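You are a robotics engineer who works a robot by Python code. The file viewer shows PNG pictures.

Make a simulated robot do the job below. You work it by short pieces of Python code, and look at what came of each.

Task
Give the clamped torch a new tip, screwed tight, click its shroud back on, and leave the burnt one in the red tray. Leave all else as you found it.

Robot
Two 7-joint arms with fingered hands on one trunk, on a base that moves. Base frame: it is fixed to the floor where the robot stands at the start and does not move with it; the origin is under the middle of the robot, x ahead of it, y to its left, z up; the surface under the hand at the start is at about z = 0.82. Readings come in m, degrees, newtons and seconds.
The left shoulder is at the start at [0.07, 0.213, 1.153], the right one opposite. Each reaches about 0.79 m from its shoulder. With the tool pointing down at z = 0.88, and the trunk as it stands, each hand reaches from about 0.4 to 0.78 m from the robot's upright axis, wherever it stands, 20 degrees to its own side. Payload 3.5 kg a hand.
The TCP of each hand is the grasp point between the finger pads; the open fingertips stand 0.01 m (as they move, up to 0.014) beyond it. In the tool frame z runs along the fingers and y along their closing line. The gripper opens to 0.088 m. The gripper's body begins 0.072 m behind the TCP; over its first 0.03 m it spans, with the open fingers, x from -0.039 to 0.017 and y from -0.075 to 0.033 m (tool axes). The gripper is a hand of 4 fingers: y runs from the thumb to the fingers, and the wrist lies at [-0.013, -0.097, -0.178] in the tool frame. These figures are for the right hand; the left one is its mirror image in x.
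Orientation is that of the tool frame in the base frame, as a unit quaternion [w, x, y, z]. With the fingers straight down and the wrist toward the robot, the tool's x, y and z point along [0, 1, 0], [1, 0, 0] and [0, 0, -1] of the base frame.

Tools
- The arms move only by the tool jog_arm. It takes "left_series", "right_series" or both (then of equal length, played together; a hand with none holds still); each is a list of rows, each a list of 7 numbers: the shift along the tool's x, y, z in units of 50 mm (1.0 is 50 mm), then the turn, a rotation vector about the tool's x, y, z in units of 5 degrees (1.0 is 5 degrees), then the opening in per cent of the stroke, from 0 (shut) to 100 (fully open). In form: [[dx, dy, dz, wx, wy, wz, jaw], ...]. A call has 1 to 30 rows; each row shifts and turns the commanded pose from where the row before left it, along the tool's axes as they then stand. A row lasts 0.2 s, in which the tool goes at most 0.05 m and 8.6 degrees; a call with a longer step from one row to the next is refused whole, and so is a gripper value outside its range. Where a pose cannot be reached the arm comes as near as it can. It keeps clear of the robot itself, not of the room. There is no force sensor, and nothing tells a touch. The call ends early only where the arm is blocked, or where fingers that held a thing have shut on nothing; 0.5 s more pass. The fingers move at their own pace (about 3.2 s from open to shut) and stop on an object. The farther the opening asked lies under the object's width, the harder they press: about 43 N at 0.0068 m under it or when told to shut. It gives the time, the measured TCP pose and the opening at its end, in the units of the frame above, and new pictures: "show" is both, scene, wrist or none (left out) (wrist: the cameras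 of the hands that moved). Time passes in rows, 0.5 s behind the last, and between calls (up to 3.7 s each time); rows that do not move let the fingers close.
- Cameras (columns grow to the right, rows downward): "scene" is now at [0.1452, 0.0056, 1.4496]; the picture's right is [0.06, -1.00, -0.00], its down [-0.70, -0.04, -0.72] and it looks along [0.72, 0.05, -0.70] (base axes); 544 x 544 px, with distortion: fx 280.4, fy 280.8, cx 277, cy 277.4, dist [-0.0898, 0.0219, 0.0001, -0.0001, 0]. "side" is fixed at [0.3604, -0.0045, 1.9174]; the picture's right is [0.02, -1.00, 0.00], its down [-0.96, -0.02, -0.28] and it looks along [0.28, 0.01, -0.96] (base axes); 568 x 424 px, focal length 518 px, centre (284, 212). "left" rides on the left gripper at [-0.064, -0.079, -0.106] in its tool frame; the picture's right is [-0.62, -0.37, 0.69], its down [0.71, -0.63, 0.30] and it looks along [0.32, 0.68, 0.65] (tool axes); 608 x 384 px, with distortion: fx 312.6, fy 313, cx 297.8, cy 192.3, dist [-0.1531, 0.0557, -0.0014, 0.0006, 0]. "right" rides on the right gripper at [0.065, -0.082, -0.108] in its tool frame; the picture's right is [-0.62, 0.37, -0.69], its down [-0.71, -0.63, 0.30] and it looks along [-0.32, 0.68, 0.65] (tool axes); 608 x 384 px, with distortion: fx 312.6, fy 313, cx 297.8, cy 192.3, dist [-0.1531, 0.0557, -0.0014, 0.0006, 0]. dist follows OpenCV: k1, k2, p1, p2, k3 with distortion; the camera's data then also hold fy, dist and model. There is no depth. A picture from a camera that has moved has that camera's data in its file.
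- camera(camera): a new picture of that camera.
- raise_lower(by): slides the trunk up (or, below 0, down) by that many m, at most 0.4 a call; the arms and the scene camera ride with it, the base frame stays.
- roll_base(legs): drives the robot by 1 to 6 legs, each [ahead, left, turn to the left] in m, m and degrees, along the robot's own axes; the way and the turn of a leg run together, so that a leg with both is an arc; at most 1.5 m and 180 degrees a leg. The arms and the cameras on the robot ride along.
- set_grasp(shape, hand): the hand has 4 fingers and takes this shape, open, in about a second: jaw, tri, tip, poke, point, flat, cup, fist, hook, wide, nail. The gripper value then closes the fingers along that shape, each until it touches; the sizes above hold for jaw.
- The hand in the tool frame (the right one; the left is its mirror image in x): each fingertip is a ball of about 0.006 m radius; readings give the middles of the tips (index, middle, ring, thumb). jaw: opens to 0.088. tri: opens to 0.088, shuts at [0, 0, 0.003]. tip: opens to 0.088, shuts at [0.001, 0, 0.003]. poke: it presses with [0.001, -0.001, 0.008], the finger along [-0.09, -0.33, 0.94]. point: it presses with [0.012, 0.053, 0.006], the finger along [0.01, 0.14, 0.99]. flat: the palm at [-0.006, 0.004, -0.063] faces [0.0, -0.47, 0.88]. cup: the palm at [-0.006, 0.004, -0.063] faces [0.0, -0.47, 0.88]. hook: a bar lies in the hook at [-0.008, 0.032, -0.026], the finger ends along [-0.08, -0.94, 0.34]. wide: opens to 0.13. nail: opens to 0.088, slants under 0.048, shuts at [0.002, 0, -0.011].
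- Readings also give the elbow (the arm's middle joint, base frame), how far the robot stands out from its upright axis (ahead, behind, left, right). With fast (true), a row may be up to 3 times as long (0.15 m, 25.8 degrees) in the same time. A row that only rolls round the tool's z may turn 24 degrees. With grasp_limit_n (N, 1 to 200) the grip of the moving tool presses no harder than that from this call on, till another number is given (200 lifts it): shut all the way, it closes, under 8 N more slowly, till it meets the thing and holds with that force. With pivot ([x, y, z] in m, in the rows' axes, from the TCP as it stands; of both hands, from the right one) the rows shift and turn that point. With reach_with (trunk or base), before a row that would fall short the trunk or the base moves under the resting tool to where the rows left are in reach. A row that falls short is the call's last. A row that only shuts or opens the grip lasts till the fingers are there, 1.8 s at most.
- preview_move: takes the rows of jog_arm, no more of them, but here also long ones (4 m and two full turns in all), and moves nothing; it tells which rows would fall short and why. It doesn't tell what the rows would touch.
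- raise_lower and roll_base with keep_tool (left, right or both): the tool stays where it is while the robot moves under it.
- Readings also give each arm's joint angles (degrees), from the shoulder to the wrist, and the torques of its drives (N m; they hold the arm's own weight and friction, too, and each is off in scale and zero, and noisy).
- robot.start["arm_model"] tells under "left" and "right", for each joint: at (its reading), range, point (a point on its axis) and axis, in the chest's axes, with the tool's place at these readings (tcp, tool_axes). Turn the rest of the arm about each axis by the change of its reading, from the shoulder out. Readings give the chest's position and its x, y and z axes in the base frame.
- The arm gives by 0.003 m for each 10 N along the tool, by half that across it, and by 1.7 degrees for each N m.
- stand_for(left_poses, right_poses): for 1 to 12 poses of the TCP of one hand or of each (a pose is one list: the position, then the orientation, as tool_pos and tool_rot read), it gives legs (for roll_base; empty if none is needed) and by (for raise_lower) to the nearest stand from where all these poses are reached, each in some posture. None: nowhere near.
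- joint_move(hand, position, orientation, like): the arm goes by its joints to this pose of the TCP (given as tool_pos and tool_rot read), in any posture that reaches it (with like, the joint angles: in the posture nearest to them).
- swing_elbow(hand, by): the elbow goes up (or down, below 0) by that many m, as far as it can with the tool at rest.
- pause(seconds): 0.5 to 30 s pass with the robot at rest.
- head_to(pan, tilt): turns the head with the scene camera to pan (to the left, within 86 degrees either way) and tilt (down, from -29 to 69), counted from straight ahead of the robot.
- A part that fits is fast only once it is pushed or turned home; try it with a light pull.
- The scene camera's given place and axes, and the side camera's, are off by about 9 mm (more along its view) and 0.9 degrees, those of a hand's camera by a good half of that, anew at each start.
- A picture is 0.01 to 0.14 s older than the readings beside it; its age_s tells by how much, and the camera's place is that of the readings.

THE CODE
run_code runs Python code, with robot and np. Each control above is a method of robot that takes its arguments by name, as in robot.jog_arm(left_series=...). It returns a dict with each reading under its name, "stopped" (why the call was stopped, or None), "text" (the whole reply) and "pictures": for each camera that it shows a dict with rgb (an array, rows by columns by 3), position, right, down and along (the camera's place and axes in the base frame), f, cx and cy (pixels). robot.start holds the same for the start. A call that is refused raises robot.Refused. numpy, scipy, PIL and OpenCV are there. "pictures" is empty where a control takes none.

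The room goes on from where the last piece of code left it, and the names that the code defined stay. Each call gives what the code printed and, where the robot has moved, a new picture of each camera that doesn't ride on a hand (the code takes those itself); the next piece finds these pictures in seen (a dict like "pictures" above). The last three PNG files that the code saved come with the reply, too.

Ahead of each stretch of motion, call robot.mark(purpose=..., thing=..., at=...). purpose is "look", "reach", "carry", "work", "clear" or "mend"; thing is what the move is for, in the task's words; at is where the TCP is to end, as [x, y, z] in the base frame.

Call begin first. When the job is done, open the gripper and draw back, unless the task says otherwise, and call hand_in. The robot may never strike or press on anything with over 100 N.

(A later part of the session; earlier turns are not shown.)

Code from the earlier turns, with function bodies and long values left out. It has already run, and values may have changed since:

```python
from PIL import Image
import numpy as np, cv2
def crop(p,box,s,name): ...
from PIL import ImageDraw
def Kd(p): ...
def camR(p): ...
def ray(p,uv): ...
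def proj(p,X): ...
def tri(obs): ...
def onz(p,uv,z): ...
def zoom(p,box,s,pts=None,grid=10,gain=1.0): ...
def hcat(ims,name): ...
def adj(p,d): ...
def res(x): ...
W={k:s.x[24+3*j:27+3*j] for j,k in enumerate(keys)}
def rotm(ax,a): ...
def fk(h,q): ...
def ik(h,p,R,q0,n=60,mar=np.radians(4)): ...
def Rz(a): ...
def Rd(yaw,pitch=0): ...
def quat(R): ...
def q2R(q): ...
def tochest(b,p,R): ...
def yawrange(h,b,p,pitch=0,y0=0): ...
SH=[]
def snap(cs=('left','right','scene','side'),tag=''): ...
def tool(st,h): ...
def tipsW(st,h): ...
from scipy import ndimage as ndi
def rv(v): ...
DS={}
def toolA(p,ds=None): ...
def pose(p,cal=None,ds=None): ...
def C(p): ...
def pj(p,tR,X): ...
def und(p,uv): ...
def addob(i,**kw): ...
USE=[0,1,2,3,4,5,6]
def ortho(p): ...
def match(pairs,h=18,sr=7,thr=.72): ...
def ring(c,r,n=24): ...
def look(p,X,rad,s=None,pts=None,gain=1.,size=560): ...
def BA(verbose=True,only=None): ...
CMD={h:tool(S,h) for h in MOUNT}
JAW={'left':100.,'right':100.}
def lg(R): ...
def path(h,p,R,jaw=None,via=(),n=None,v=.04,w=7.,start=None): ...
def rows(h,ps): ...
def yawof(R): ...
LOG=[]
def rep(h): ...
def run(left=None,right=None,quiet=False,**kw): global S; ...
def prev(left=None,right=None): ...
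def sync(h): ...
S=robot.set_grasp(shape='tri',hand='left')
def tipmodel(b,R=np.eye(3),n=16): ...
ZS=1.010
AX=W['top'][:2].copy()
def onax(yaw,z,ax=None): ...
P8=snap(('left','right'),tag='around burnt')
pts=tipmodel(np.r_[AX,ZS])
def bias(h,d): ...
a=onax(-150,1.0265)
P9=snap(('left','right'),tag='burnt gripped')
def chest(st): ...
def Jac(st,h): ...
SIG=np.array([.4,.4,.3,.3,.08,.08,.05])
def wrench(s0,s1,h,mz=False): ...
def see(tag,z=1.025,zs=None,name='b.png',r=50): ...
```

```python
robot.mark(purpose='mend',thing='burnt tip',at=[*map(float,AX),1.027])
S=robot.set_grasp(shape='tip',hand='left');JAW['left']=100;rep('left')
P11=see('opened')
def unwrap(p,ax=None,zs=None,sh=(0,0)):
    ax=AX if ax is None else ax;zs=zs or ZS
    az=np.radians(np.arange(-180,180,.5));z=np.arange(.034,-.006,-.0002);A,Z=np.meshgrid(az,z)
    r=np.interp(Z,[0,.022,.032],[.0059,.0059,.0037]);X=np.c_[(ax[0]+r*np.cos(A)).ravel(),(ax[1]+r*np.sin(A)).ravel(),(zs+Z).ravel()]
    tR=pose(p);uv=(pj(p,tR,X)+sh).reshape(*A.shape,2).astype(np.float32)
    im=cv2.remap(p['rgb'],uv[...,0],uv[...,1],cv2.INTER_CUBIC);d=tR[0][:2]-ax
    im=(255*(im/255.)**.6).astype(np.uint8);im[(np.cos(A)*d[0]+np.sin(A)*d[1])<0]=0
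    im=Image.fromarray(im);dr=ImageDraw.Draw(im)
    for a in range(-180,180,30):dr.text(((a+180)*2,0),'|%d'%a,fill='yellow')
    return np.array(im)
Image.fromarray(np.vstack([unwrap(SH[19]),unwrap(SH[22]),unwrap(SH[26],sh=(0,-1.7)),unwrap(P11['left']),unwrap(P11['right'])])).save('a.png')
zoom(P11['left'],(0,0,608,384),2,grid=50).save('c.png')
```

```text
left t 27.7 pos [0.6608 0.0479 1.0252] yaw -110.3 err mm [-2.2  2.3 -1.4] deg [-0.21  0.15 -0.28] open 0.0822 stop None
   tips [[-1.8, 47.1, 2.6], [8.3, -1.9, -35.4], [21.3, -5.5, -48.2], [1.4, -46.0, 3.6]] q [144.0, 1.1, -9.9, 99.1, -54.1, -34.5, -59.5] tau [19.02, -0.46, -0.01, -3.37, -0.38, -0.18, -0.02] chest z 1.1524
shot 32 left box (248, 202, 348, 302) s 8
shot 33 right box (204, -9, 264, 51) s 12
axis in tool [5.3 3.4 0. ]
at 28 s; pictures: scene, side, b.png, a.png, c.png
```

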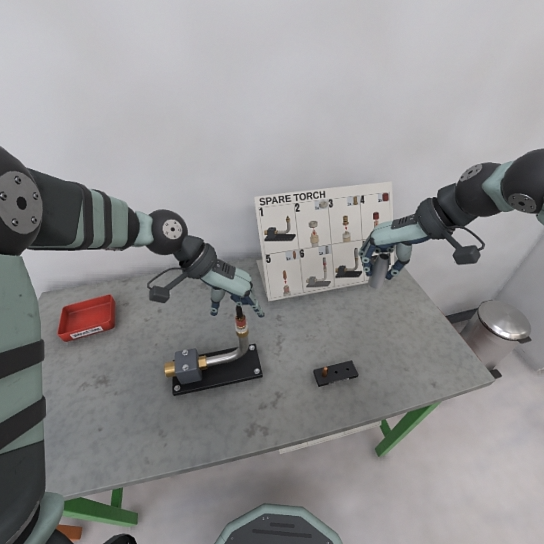

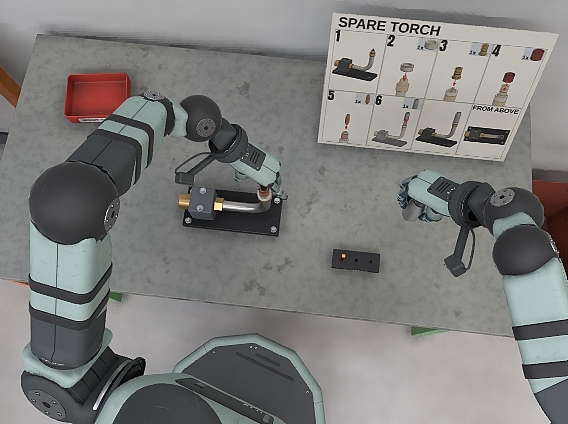

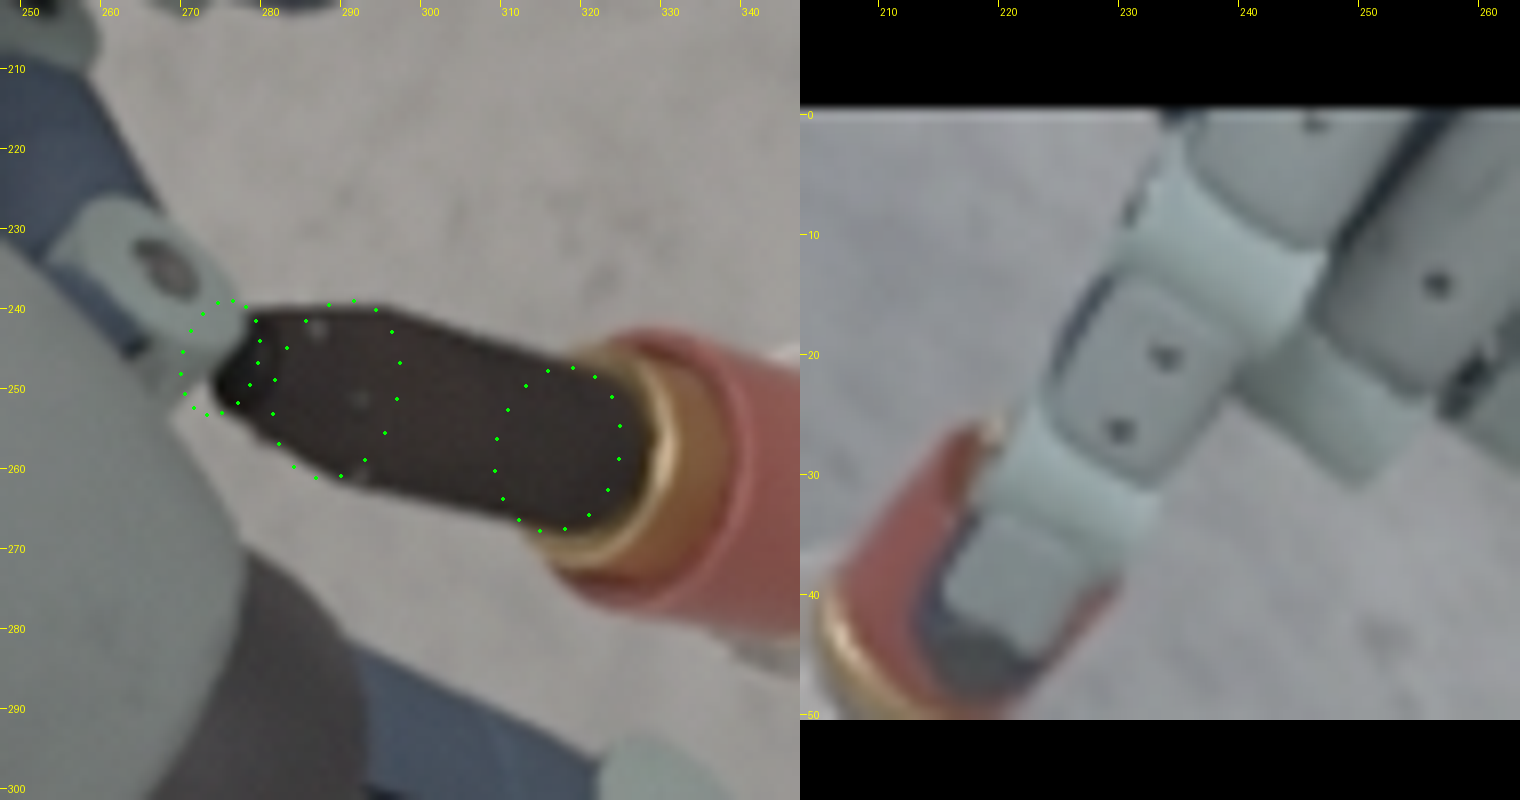

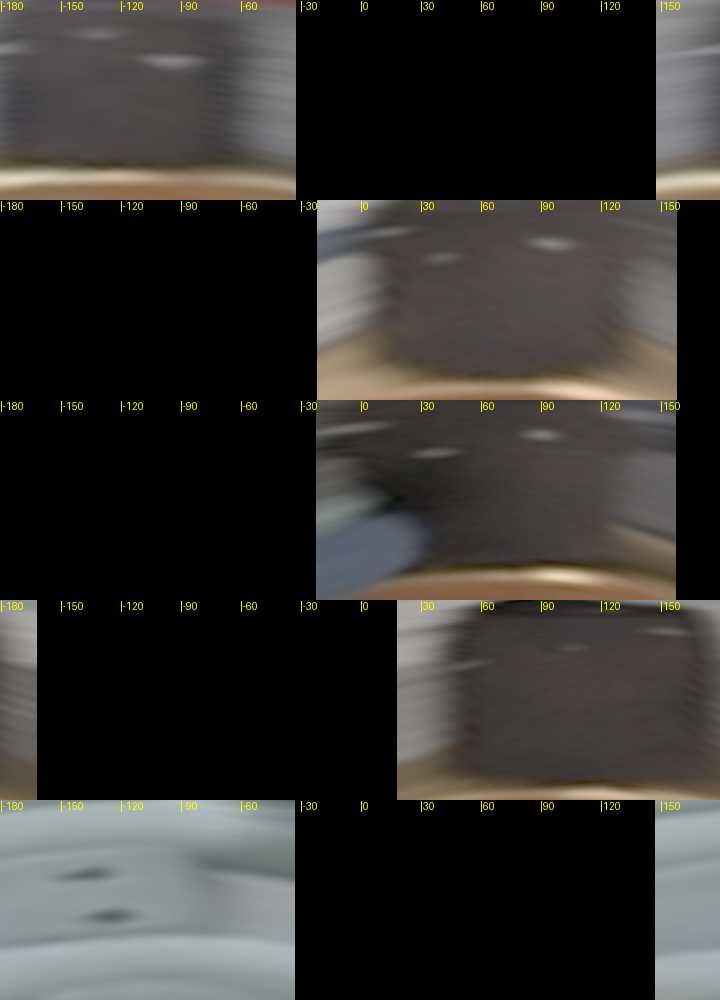

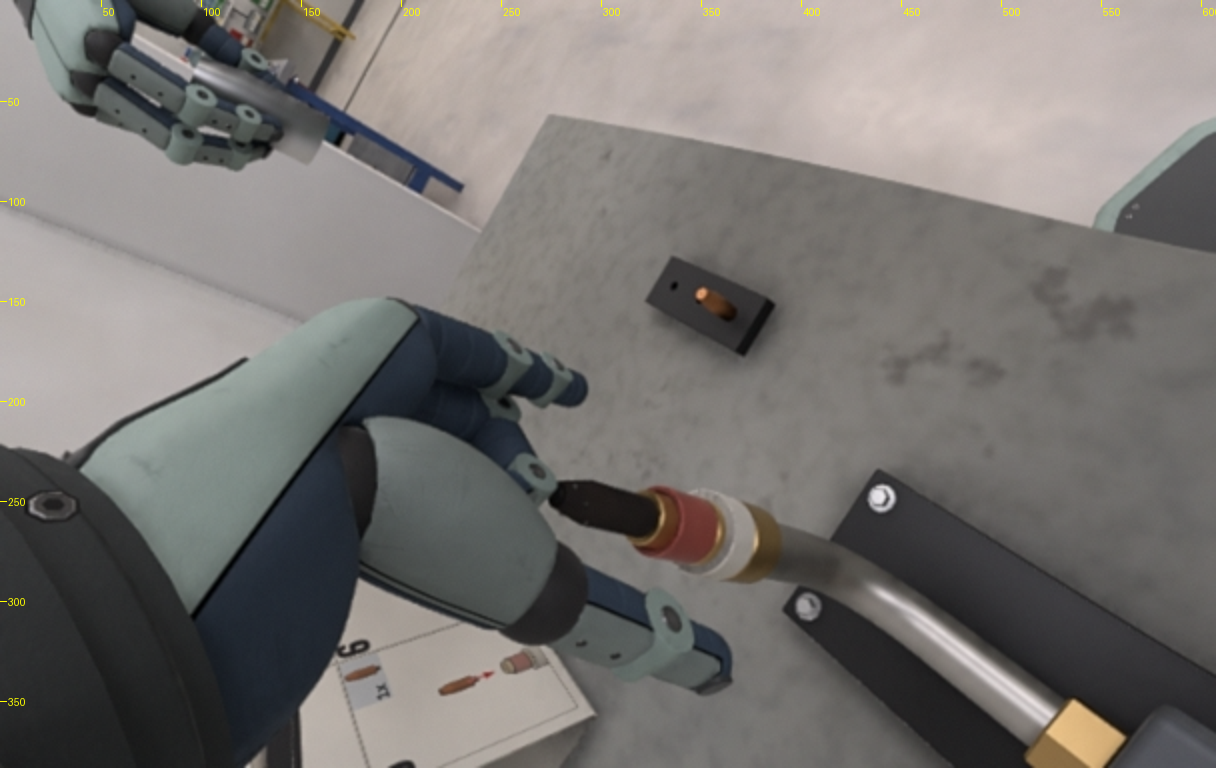

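```python
USE.append(32);match([(a,32) for a in(1,3,6,19,22)],sr=7)
addob(32,sFR=(440.3,248.7),sBR=(403.3,302.7))
BA(only=['top','tip','old']);print(DS[32])
def flat(p,c,zr,res=.0001,half=.02,R=None,tR=None):
    "picture resampled on the upright plane through c that faces the camera"
    tR=tR or pose(p);d=np.r_[c[:2]-tR[0][:2],0];d/=np.linalg.norm(d);l=np.cross(d,[0,0,1.])
    a=np.arange(-half,half+res/2,res);z=np.arange(zr[1],zr[0],-res);A,Z=np.meshgrid(a,z)
    X=np.r_[c[:2],0]+A.ravel()[:,None]*l+Z.ravel()[:,None]*[0,0,1.]
    uv=pj(p,tR,X).reshape(*A.shape,2).astype(np.float32)
    im=cv2.remap(p['rgb'],uv[...,0],uv[...,1],cv2.INTER_CUBIC)
    def to(Xw):
        v=np.atleast_2d(Xw)-tR[0];s=((np.r_[c[:2],0]-tR[0])@d)/(v@d);Y=tR[0]+v*s[:,None]
        return np.c_[((Y-np.r_[c[:2],0])@l+half)/res,(zr[1]-Y[:,2])/res]
    return im,to,l
def flatim(p,c,zr,pts=None,gain=1.4,**kw):
    im,to,l=flat(p,np.array(c),zr,**kw);im=Image.fromarray((255*(im/255.)**(1/gain)).astype(np.uint8));dr=ImageDraw.Draw(im)
    for z in np.arange(np.ceil(zr[0]*200)/200,zr[1],.005):
        x,y=to([c[0],c[1],z])[0];dr.text((2,y-5),'%.3f -'%z,fill='yellow');dr.line([x,y-3,x,y+3],fill='cyan')
    dr.text((60,2),'%s %d right=(%.2f,%.2f)'%(p['cam'],p['id'],l[0],l[1]),fill='yellow')
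    if pts is not None:
        for x,y in to(pts):dr.ellipse([x-1,y-1,x+1,y+1],fill='lime')
    return im
AX=W['top'][:2].copy()
def head(ax):return np.vstack([ring([*ax,z],r,32) for z,r in((1.010,.0078),(1.003,.0098),(.988,.0098),(.982,.0135))])
hcat([flatim(SH[i],AX,(.96,1.05),np.vstack([head(AX),tipmodel(np.r_[AX,ZS])])) for i in(19,22,32,20)],'a.png')
```

```text
(1, 32) 6 [-0.7  1. ] [0.3 0.5]; (3, 32) 11 [-1.   1.1] [0.2 0.2]; (6, 32) 37 [-0.7  0.9] [0.3 0.3]; (19, 32) 7 [-1.2  1.3] [0.2 0.2]; (22, 32) 5 [-1.1  1.2] [0.  0.1]; 
rms [(90, 0.85), (148, 0.44), (48, 0.73), (4094, 0.36)] z0 0.8194
left [ -1.6  -0.4 -15.8] [0.53 0.41 0.05] [0.3 0.3 0.3]
right [0.8 1.6 1.2] [0.62 0.49 0.23] [0.3 0.3 0.3]
scene [-4.   4.5 -6.3] [ 0.23 -0.42 -0.21] [0.9 0.8 0.8]
side [ 0.1  6.3 -1.2] [-0.22 -0.19  0.21] [1.4 1.4 1.2]
top [0.6647 0.043  1.0458] [0.5 0.2 0.6]
tip [ 0.5687 -0.1188  0.8636] [0.4 0.3 0.7]
old [0.6642 0.0433 1.0415] [0.3 0.4 0.4]
[ 0.00040262 -0.00064113  0.00011567 -0.0004616  -0.00142772 -0.00071507]
at 28 s; pictures: a.png
```

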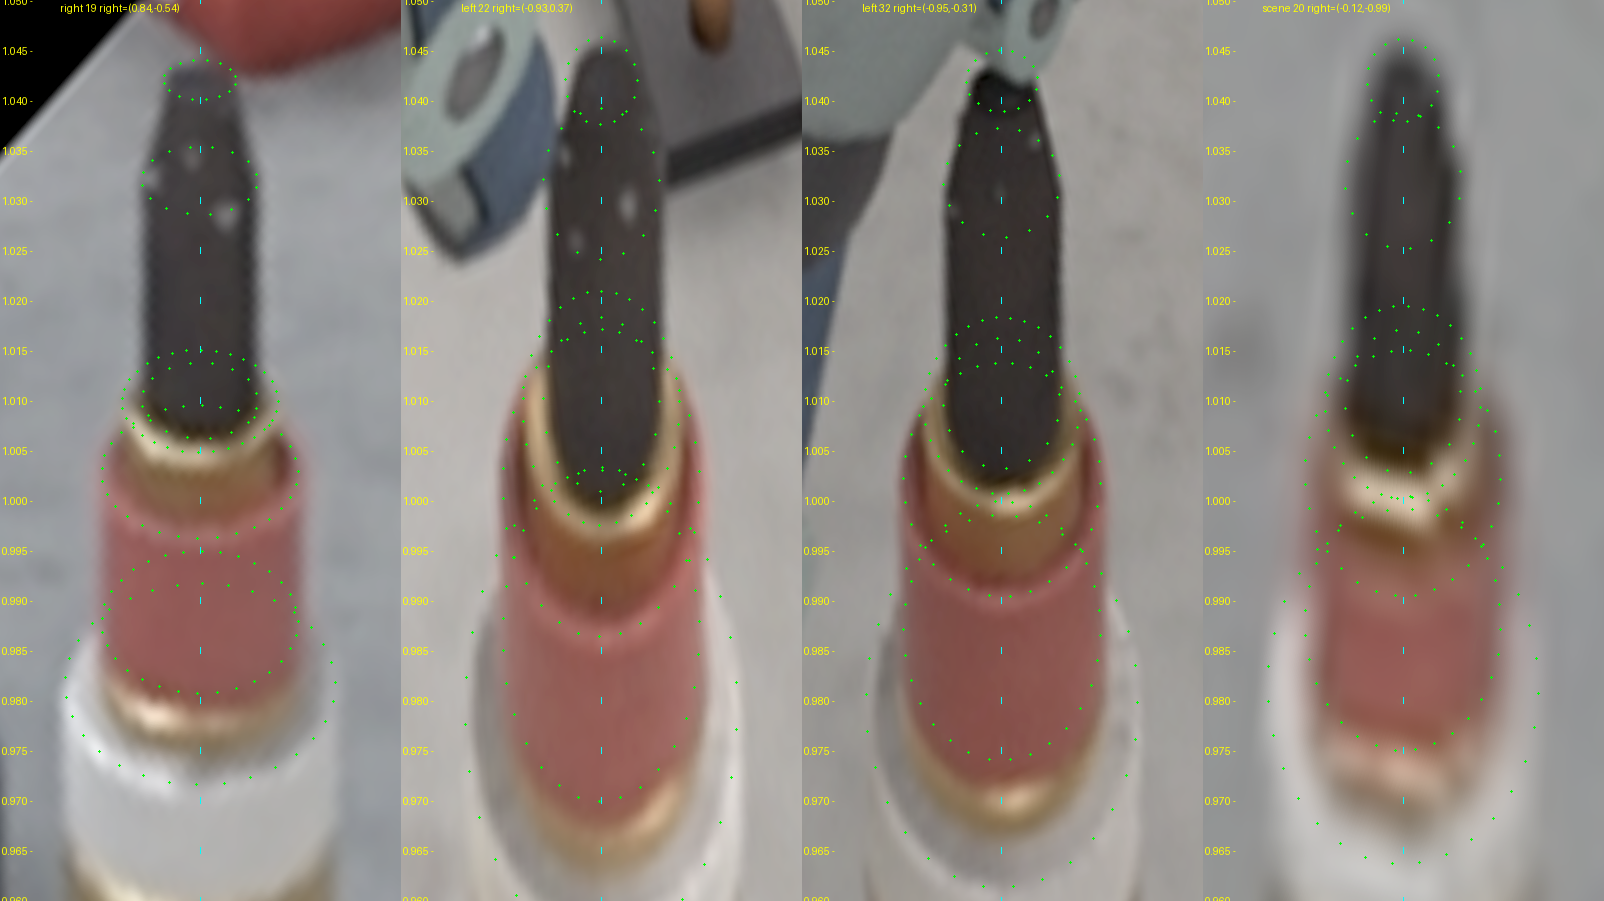

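```python
ZS=1.0095;AX=np.array([.6645,.0430])
def fitred(p,setds=True):
    "shift of the camera (x,y) that lays the red diffuser's outline on the picture"
    a=p['rgb'].astype(np.float32);m=ndi.gaussian_filter((a[...,0]-2*a[...,1]+a[...,2])/(a.sum(2)+30),.6)
    t,R=pose(p,ds=np.zeros(6));d=t[:2]-AX;a0=np.arctan2(d[1],d[0]);r=.0102;ph=np.arccos(r/np.linalg.norm(d))
    def cont(e):
        P_=[[AX[0]+(r+e)*np.cos(a0+sg*ph),AX[1]+(r+e)*np.sin(a0+sg*ph),z] for sg in(-1,1) for z in np.linspace(.988,1.002,12)]
        P_+=[[AX[0]+(r+e*abs(np.sin(b)))*np.cos(a0+b),AX[1]+(r+e*abs(np.sin(b)))*np.sin(a0+b),.9865-1.4*e*np.cos(b)] for b in np.linspace(-1.2,1.2,20)]
        return np.array(P_)
    ci,co=cont(-.0005),cont(.0005)
    def sc(x):
        tR=(t+[x[0],x[1],0],R);f=lambda c:ndi.map_coordinates(m,pj(p,tR,c).T[::-1],order=1)
        return (f(ci)-f(co)).mean()
    best=np.zeros(2)
    for st,n in((.0006,7),(.0001,6)):
        g=[best+st*np.array([i,j]) for i in range(-n,n+1) for j in range(-n,n+1)];v=[sc(x) for x in g];best=g[int(np.argmax(v))]
    if setds:DS[p['id']]=np.r_[best,0,0,0,0]
    return best,max(v)
for i in(22,26,28,30,32):print(i,fitred(SH[i],i not in USE))
def see(tag,zs=None,zr=(.975,1.055)):
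    Pn=snap(('left','right','scene'),tag=tag);p=Pn['left'];b,q=fitred(p);t,R=toolA(p)
    Pn['ax']=((np.r_[AX,t[2]]-t)@R);Pn['t']=t
    print('fit',(b*1e3).round(1),round(q,3),'axis in tool',(Pn['ax']*1e3).round(1),'true-cmd',((t-CMD['left'][0])*1e3).round(1),'R thumb',S['right_fingertips'][3])
    pts=np.vstack([tipmodel(np.r_[AX,zs or ZS]),tipsW(S,'left')[[0,3]]])
    hcat([flatim(Pn[c],AX,zr,pts) for c in('left','right','scene')],'b.png');return Pn
OFF=np.array([-.0007,0,0]);ZG=1.030
def wind(y0,y1,z0,z1,jaw,step=22,ax=None):
    m=2
    while True:
        k=np.arange(m);wt=np.minimum(1,np.minimum(k+1,m-k)/2.5)
        if wt.sum()*step>=abs(y1-y0):break
        m+=1
    return [(*onax(y0+(y1-y0)*s,z0+(z1-z0)*s,ax),jaw) for s in np.cumsum(wt)/wt.sum()]
robot.mark(purpose='reach',thing='burnt tip',at=[*map(float,AX),ZG])
ps=wind(-110,-160,ZG,ZG,22,step=7);print(len(ps))
run(left=ps)
Pn=see('rewound')
```

```text
22 (array([-0.0003,  0.0006]), np.float32(0.06620295))
26 (array([0.0007, 0.0017]), np.float32(0.07326483))
28 (array([0.0009, 0.0009]), np.float32(0.08070917))
30 (array([-0.0003,  0.0014]), np.float32(0.08126379))
32 (array([ 0.0004, -0.0009]), np.float32(0.08125084))
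9
left t 30.0 pos [0.6642 0.0432 1.0304] yaw -160.2 err mm [-0.5  0.9  0.4] deg [ 0.19 -0.13 -0.21] open 0.0203 stop None
   tips [[0.3, 15.1, 3.2], [8.1, -2.7, -39.9], [20.6, -6.0, -45.9], [-0.2, -16.6, 3.0]] q [125.6, 8.8, 10.4, 68.4, -66.3, -77.1, -71.6] tau [23.66, -1.39, 1.53, -3.59, -0.37, -0.11, -0.05] chest z 1.1523
fit [-0.6  2. ] 0.074 axis in tool [ 2.4 -0.1 -0. ] true-cmd [-1.1  2.9  0.4] R thumb [-0.0006, -0.0164, 0.0018]
at 30 s; pictures: scene, side, b.png
```

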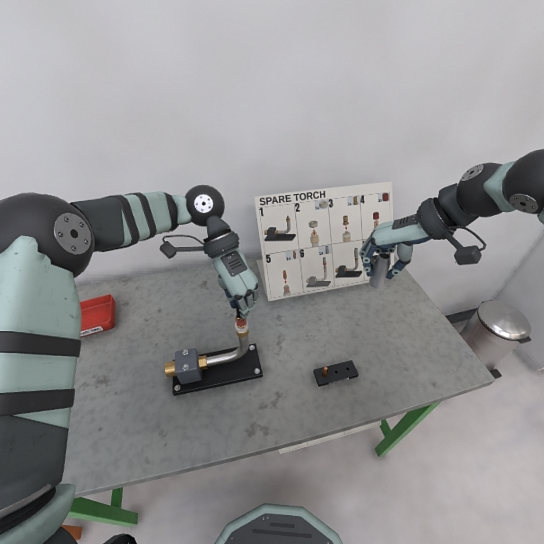

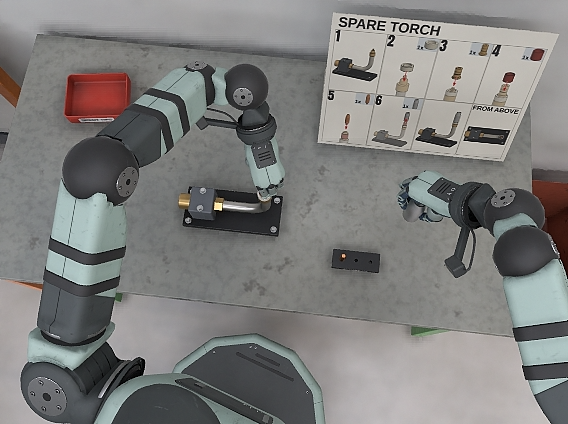

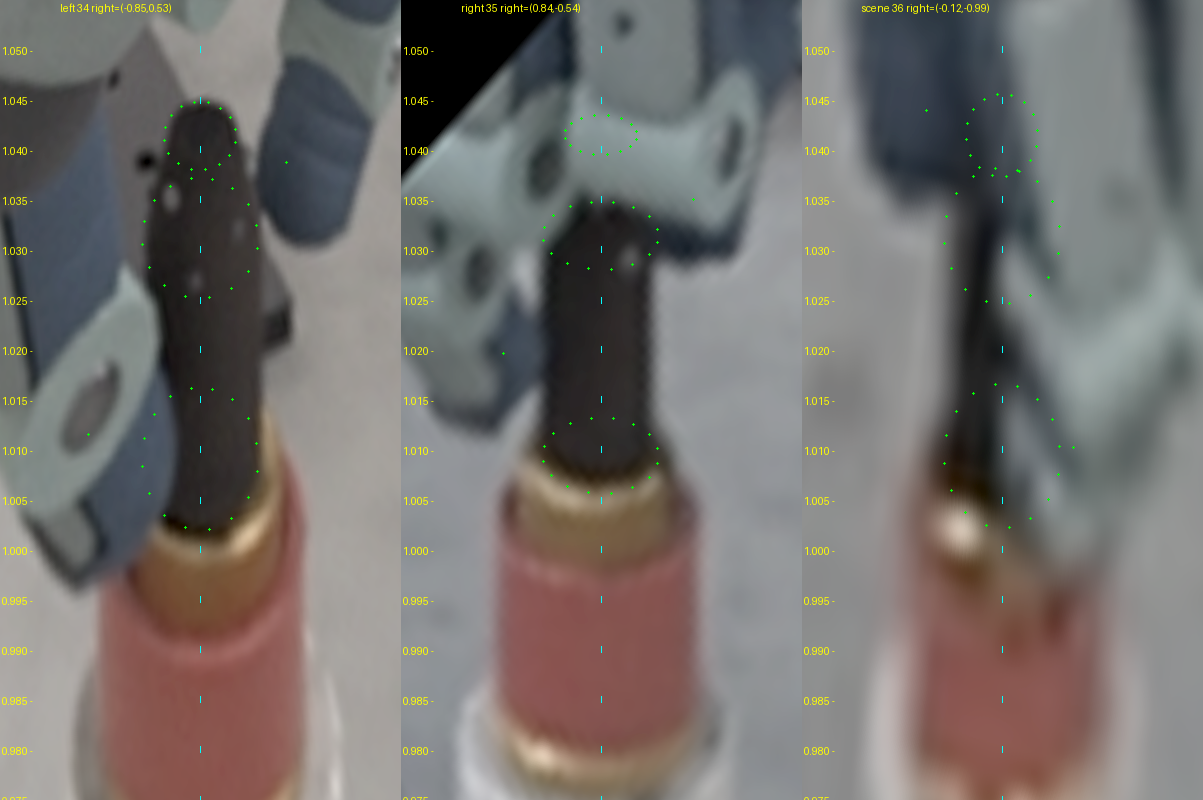

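```python
OFF=np.array([-.0003,0,0])
CMD['left']=(onax(-160,ZG)[0]-Rd(-160)@[.0022,-.0003,0],Rd(-160))
run(left=[(*onax(-160,ZG),17)])
Pn=see('centred')
```

```text
left t 30.6 pos [0.6654 0.0419 1.0285] yaw -160.0 err mm [ 0.8 -0.8 -1.5] deg [ 0.19 -0.13 -0.05] open 0.0192 stop None
   tips [[-1.1, 10.5, 2.5], [6.9, -2.8, -40.2], [21.5, -5.6, -46.9], [-0.6, -12.6, 1.9]] q [125.0, 8.8, 11.3, 67.5, -65.8, -77.6, -71.3] tau [22.42, -1.22, 1.81, -3.86, -0.25, -0.1, 0.0] chest z 1.1523
fit [-0.7  0.1] 0.079 axis in tool [-1.  -0.2  0. ] true-cmd [ 0.1 -0.7 -1.5] R thumb [-0.0006, -0.0164, 0.0018]
at 31 s; pictures: scene, side, b.png
```

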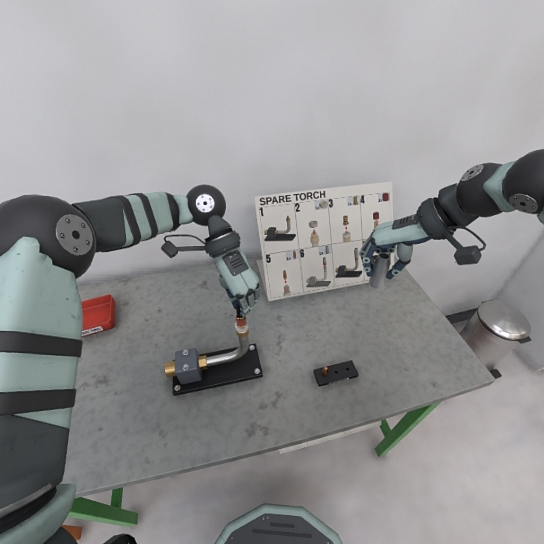

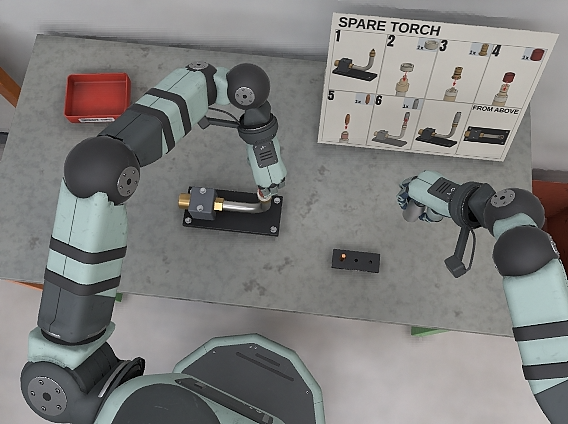

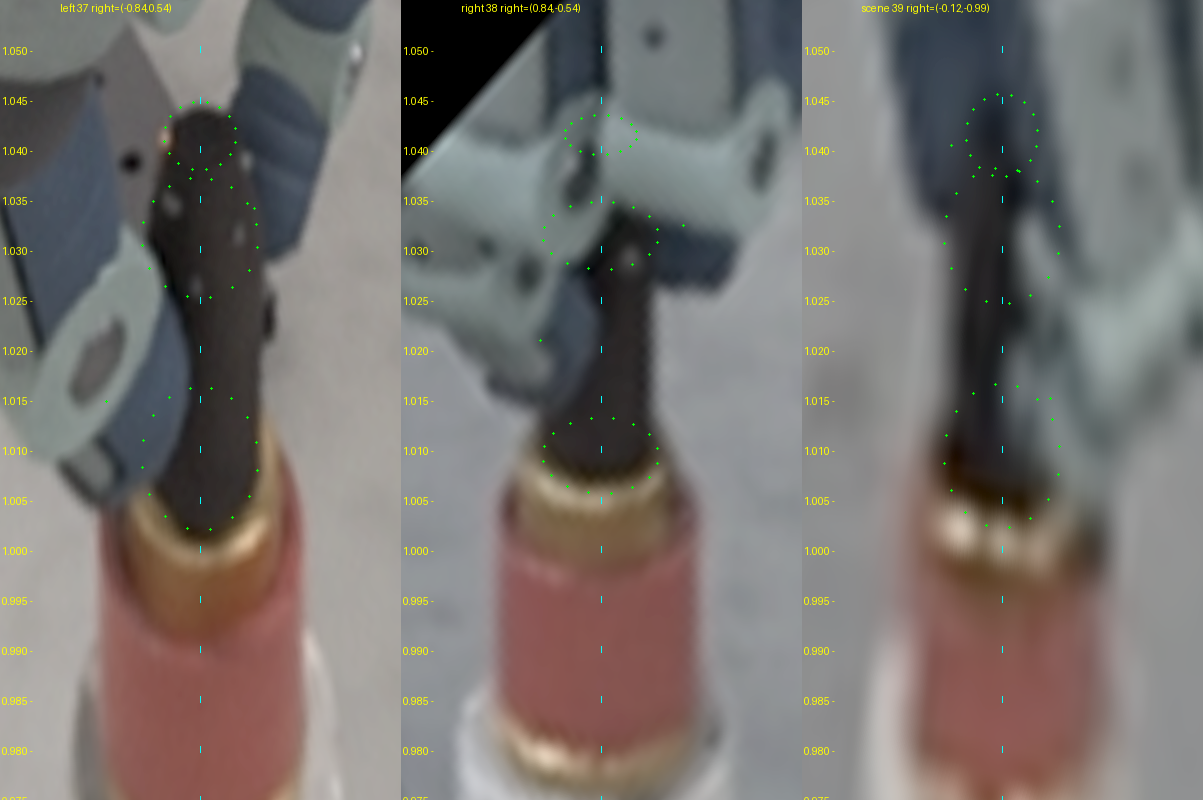

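```python
robot.mark(purpose='work',thing='burnt tip',at=[*map(float,AX),ZG])
Pa=Pn
run(left=[(*onax(-160,ZG),0)]+[(*onax(y,ZG),0) for y in(-156,-148,-138,-130)],grasp_limit_n=20)
Pn=see('pinch turn30')
Image.fromarray(np.vstack([unwrap(SH[26]),unwrap(Pa['left']),unwrap(Pn['left']),unwrap(SH[19]),unwrap(Pn['right'])])).save('a.png')
```

```text
left t 32.1 pos [0.6641 0.0414 1.0291] yaw -129.8 err mm [-0.6 -1.4 -0.9] deg [0.25 0.03 0.23] open 0.0138 stop None
   tips [[-3.9, 8.3, 2.1], [7.0, -1.7, -48.8], [21.0, -5.7, -54.1], [3.8, -9.5, 1.4]] q [137.3, 4.7, -3.3, 86.2, -57.8, -50.7, -65.7] tau [20.45, -2.06, 1.63, -2.78, -0.83, -0.3, 0.16] chest z 1.1523
fit [-0.3  1.3] 0.079 axis in tool [ 0.3 -0.7  0. ] true-cmd [-0.9 -0.1 -0.9] R thumb [0.0008, -0.0161, 0.0015]
at 32 s; pictures: scene, side, b.png, a.png
```

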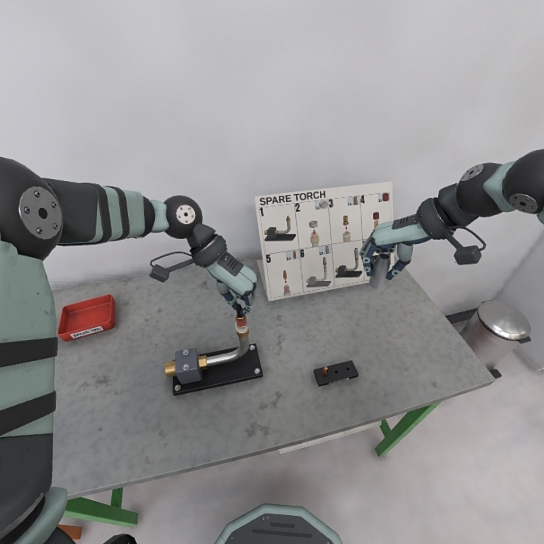

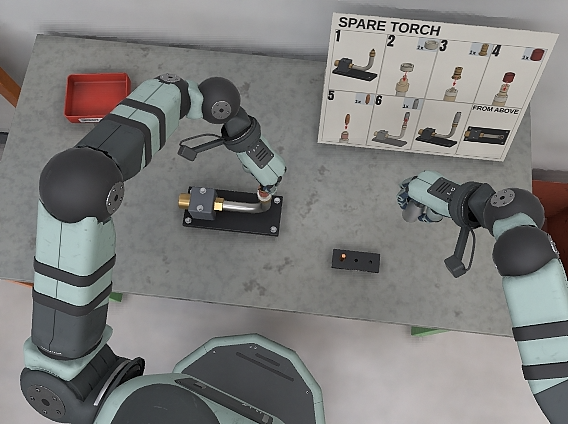

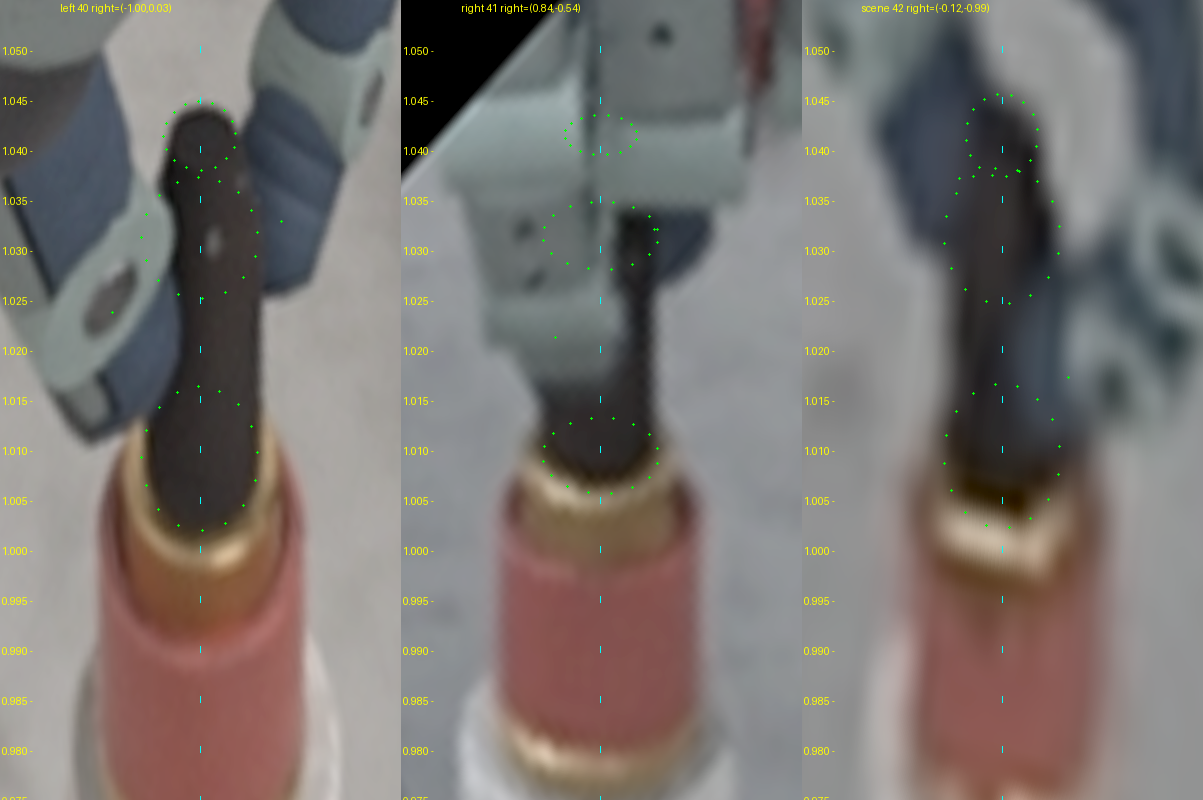

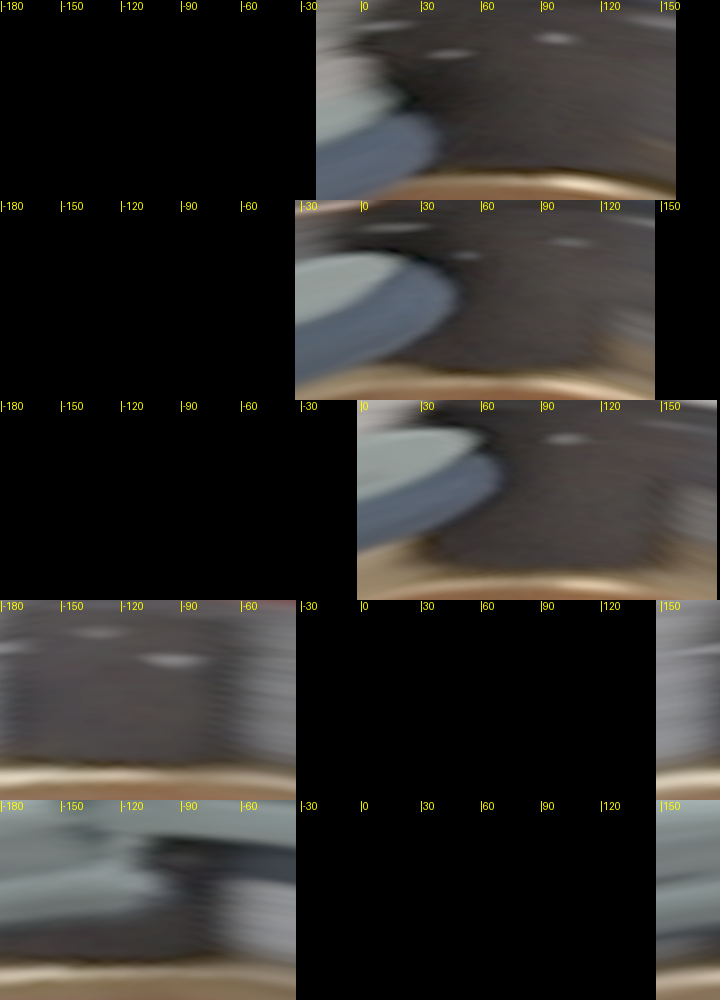

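```python
Pb=Pn
run(left=[(*onax(y,ZG),0) for y in(-127,-124,-121,-118,-115)])
Pn=see('pinch turn45')
Image.fromarray(np.vstack([unwrap(Pa['left']),unwrap(Pb['left']),unwrap(Pn['left'])])).save('a.png')
```

```text
left t 33.6 pos [0.6662 0.0414 1.0291] yaw -115.0 err mm [ 1.4 -1.5 -0.9] deg [ 0.2  -0.16  0.04] open 0.0131 stop None
   tips [[-1.1, 9.1, 3.0], [7.0, -1.7, -48.8], [20.5, -4.3, -55.2], [-2.9, -9.2, 0.5]] q [142.6, 3.2, -6.1, 95.1, -52.2, -39.5, -61.4] tau [18.42, -2.2, 0.78, -2.26, -0.78, -0.47, 0.07] chest z 1.1523
fit [-0.1  1.3] 0.08 axis in tool [-1.6  0.4 -0. ] true-cmd [ 1.3 -0.2 -0.9] R thumb [0.0006, -0.0158, 0.0023]
at 34 s; pictures: scene, side, b.png, a.png
```

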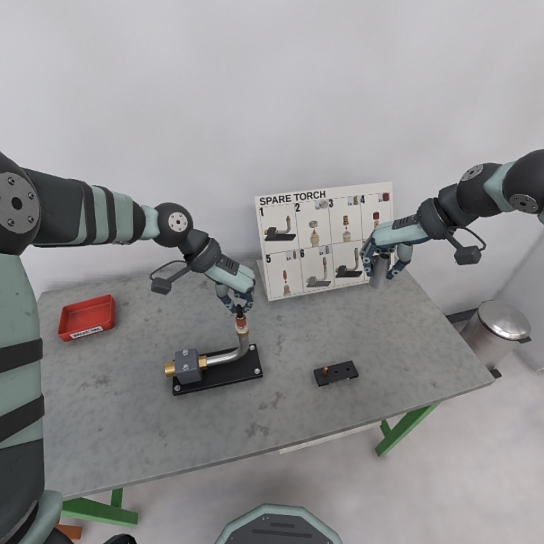

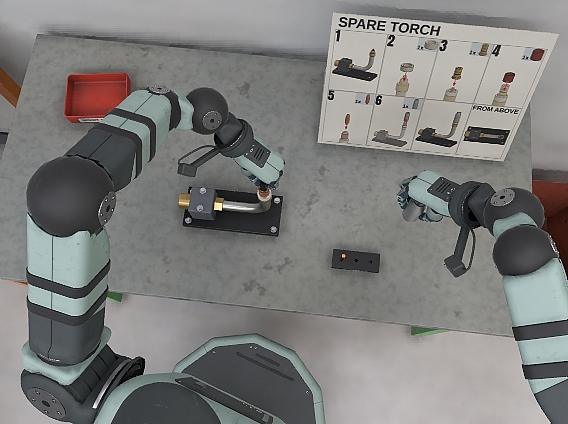

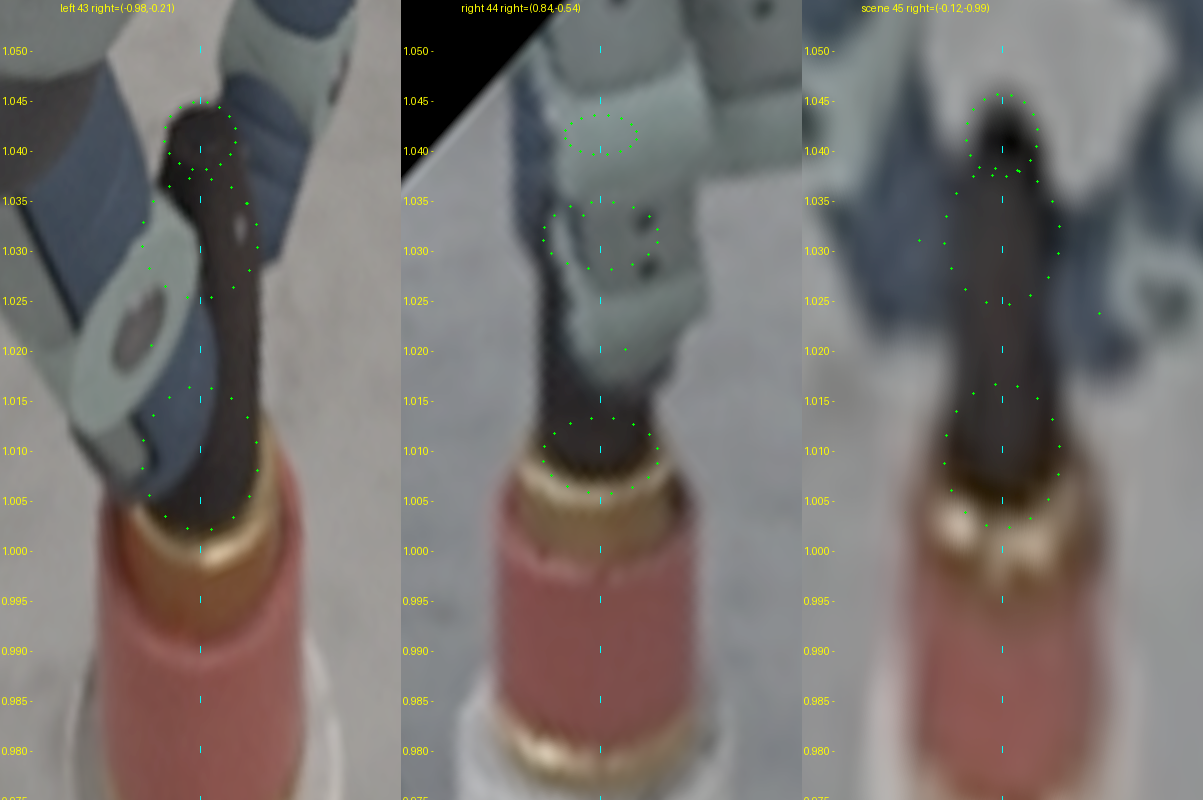

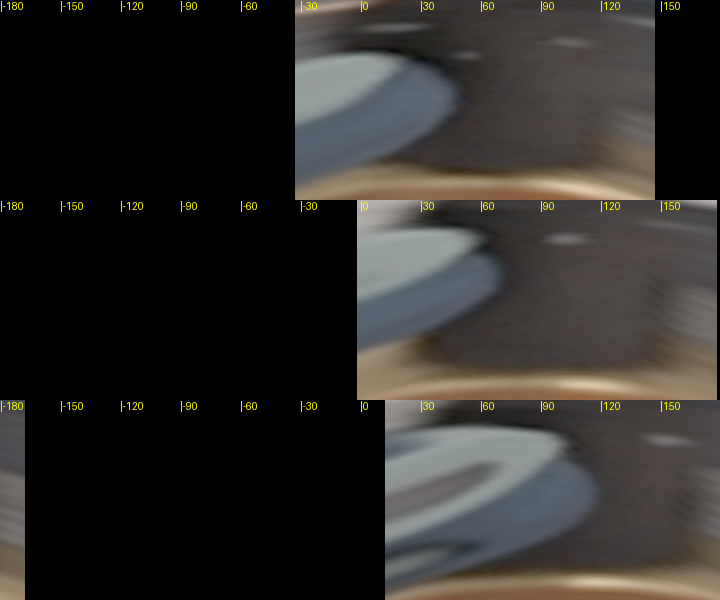

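```python
Pb=Pn
ps=wind(-115,25,ZG,ZG+.0007,0,step=16);print(len(ps))
run(left=ps,grasp_limit_n=12)
Pn=see('stroke1 end')
Image.fromarray(np.vstack([unwrap(Pb['left']),unwrap(Pn['left']),unwrap(Pn['right'])])).save('a.png')
```

```text
11
left t 36.5 pos [0.6627 0.0419 1.0304] yaw 24.9 err mm [-1.7 -1.4 -0.3] deg [ 0.23 -0.28 -0.09] open 0.0122 stop None
   tips [[-1.3, 10.2, 1.7], [7.0, -1.7, -48.8], [20.5, -4.3, -55.2], [-1.5, -8.8, 2.2]] q [152.0, -10.9, 36.7, 109.8, 52.3, -25.2, 54.7] tau [15.04, 4.94, 1.19, -4.55, 0.3, 0.1, 0.07] chest z 1.1524
fit [0.  0.6] 0.073 axis in tool [-0.3  1.8  0. ] true-cmd [-1.7 -0.8 -0.3] R thumb [0.0006, -0.0158, 0.0023]
at 37 s; pictures: scene, side, b.png, a.png
```

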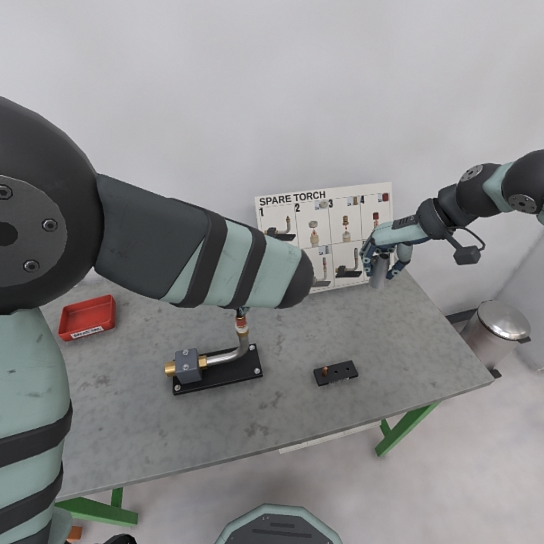

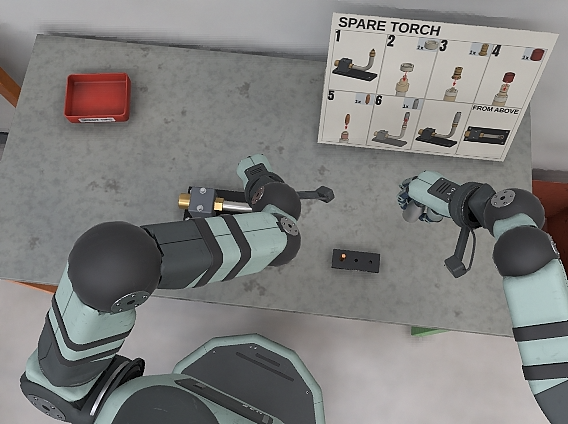

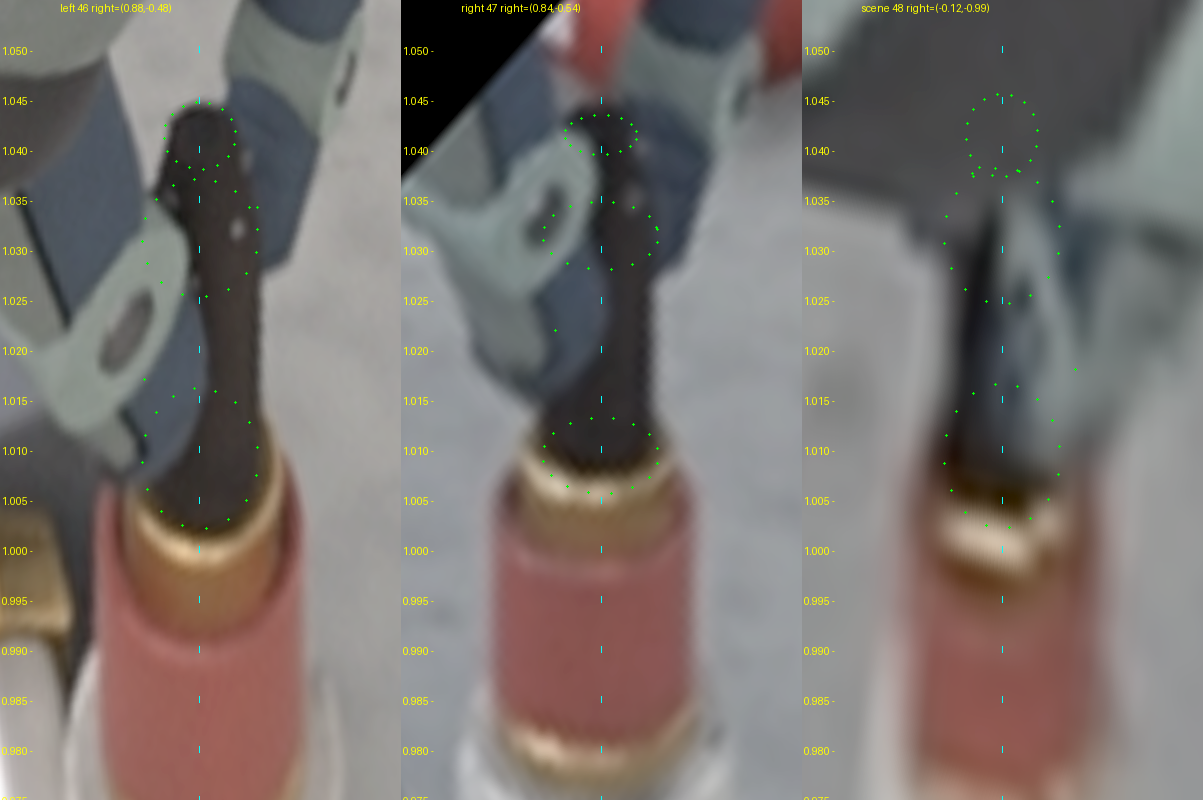

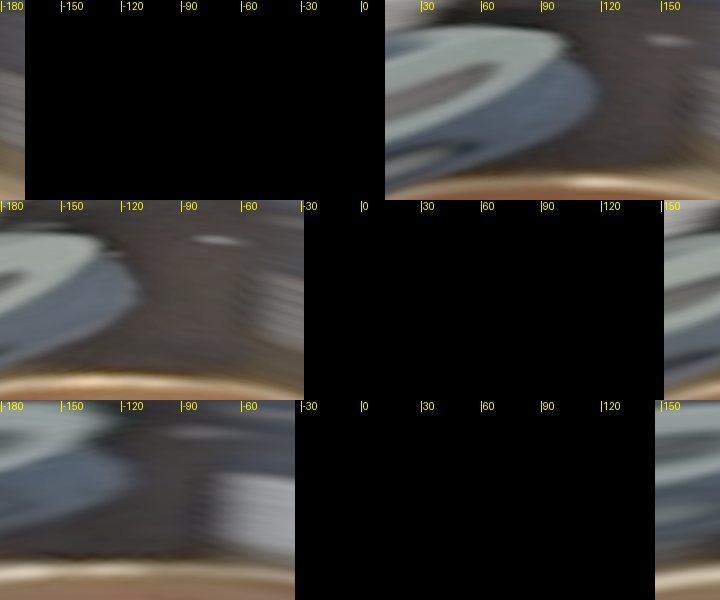

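```python
Pb=Pn
ZG=1.0305
w=wind(25,-160,ZG,ZG,26,step=21);w[-1]=(*w[-1][:2],20)
run(left=[(*CMD['left'],26)]+w)
Pn=see('rewound2',zs=ZS+.0005)
Image.fromarray(np.vstack([unwrap(Pb['left']),unwrap(Pn['left']),unwrap(Pn['right'])])).save('a.png')
```

```text
left t 40.2 pos [0.6643 0.0421 1.0296] yaw -160.4 err mm [-0.3 -0.6 -0.9] deg [ 0.07  0.09 -0.37] open 0.0204 stop None
   tips [[-0.9, 10.8, 1.4], [7.4, -2.8, -40.3], [20.9, -5.8, -47.1], [-0.2, -14.3, 1.0]] q [130.5, 12.9, 21.5, 77.8, -23.3, -79.1, -104.8] tau [21.51, -1.2, 2.42, -3.67, -0.24, -0.3, 0.02] chest z 1.1529
fit [0.3 0.3] 0.079 axis in tool [-0.6 -0.1  0. ] true-cmd [-0.  -0.3 -0.9] R thumb [-0.0001, -0.0169, 0.0023]
at 40 s; pictures: scene, side, b.png, a.png
```

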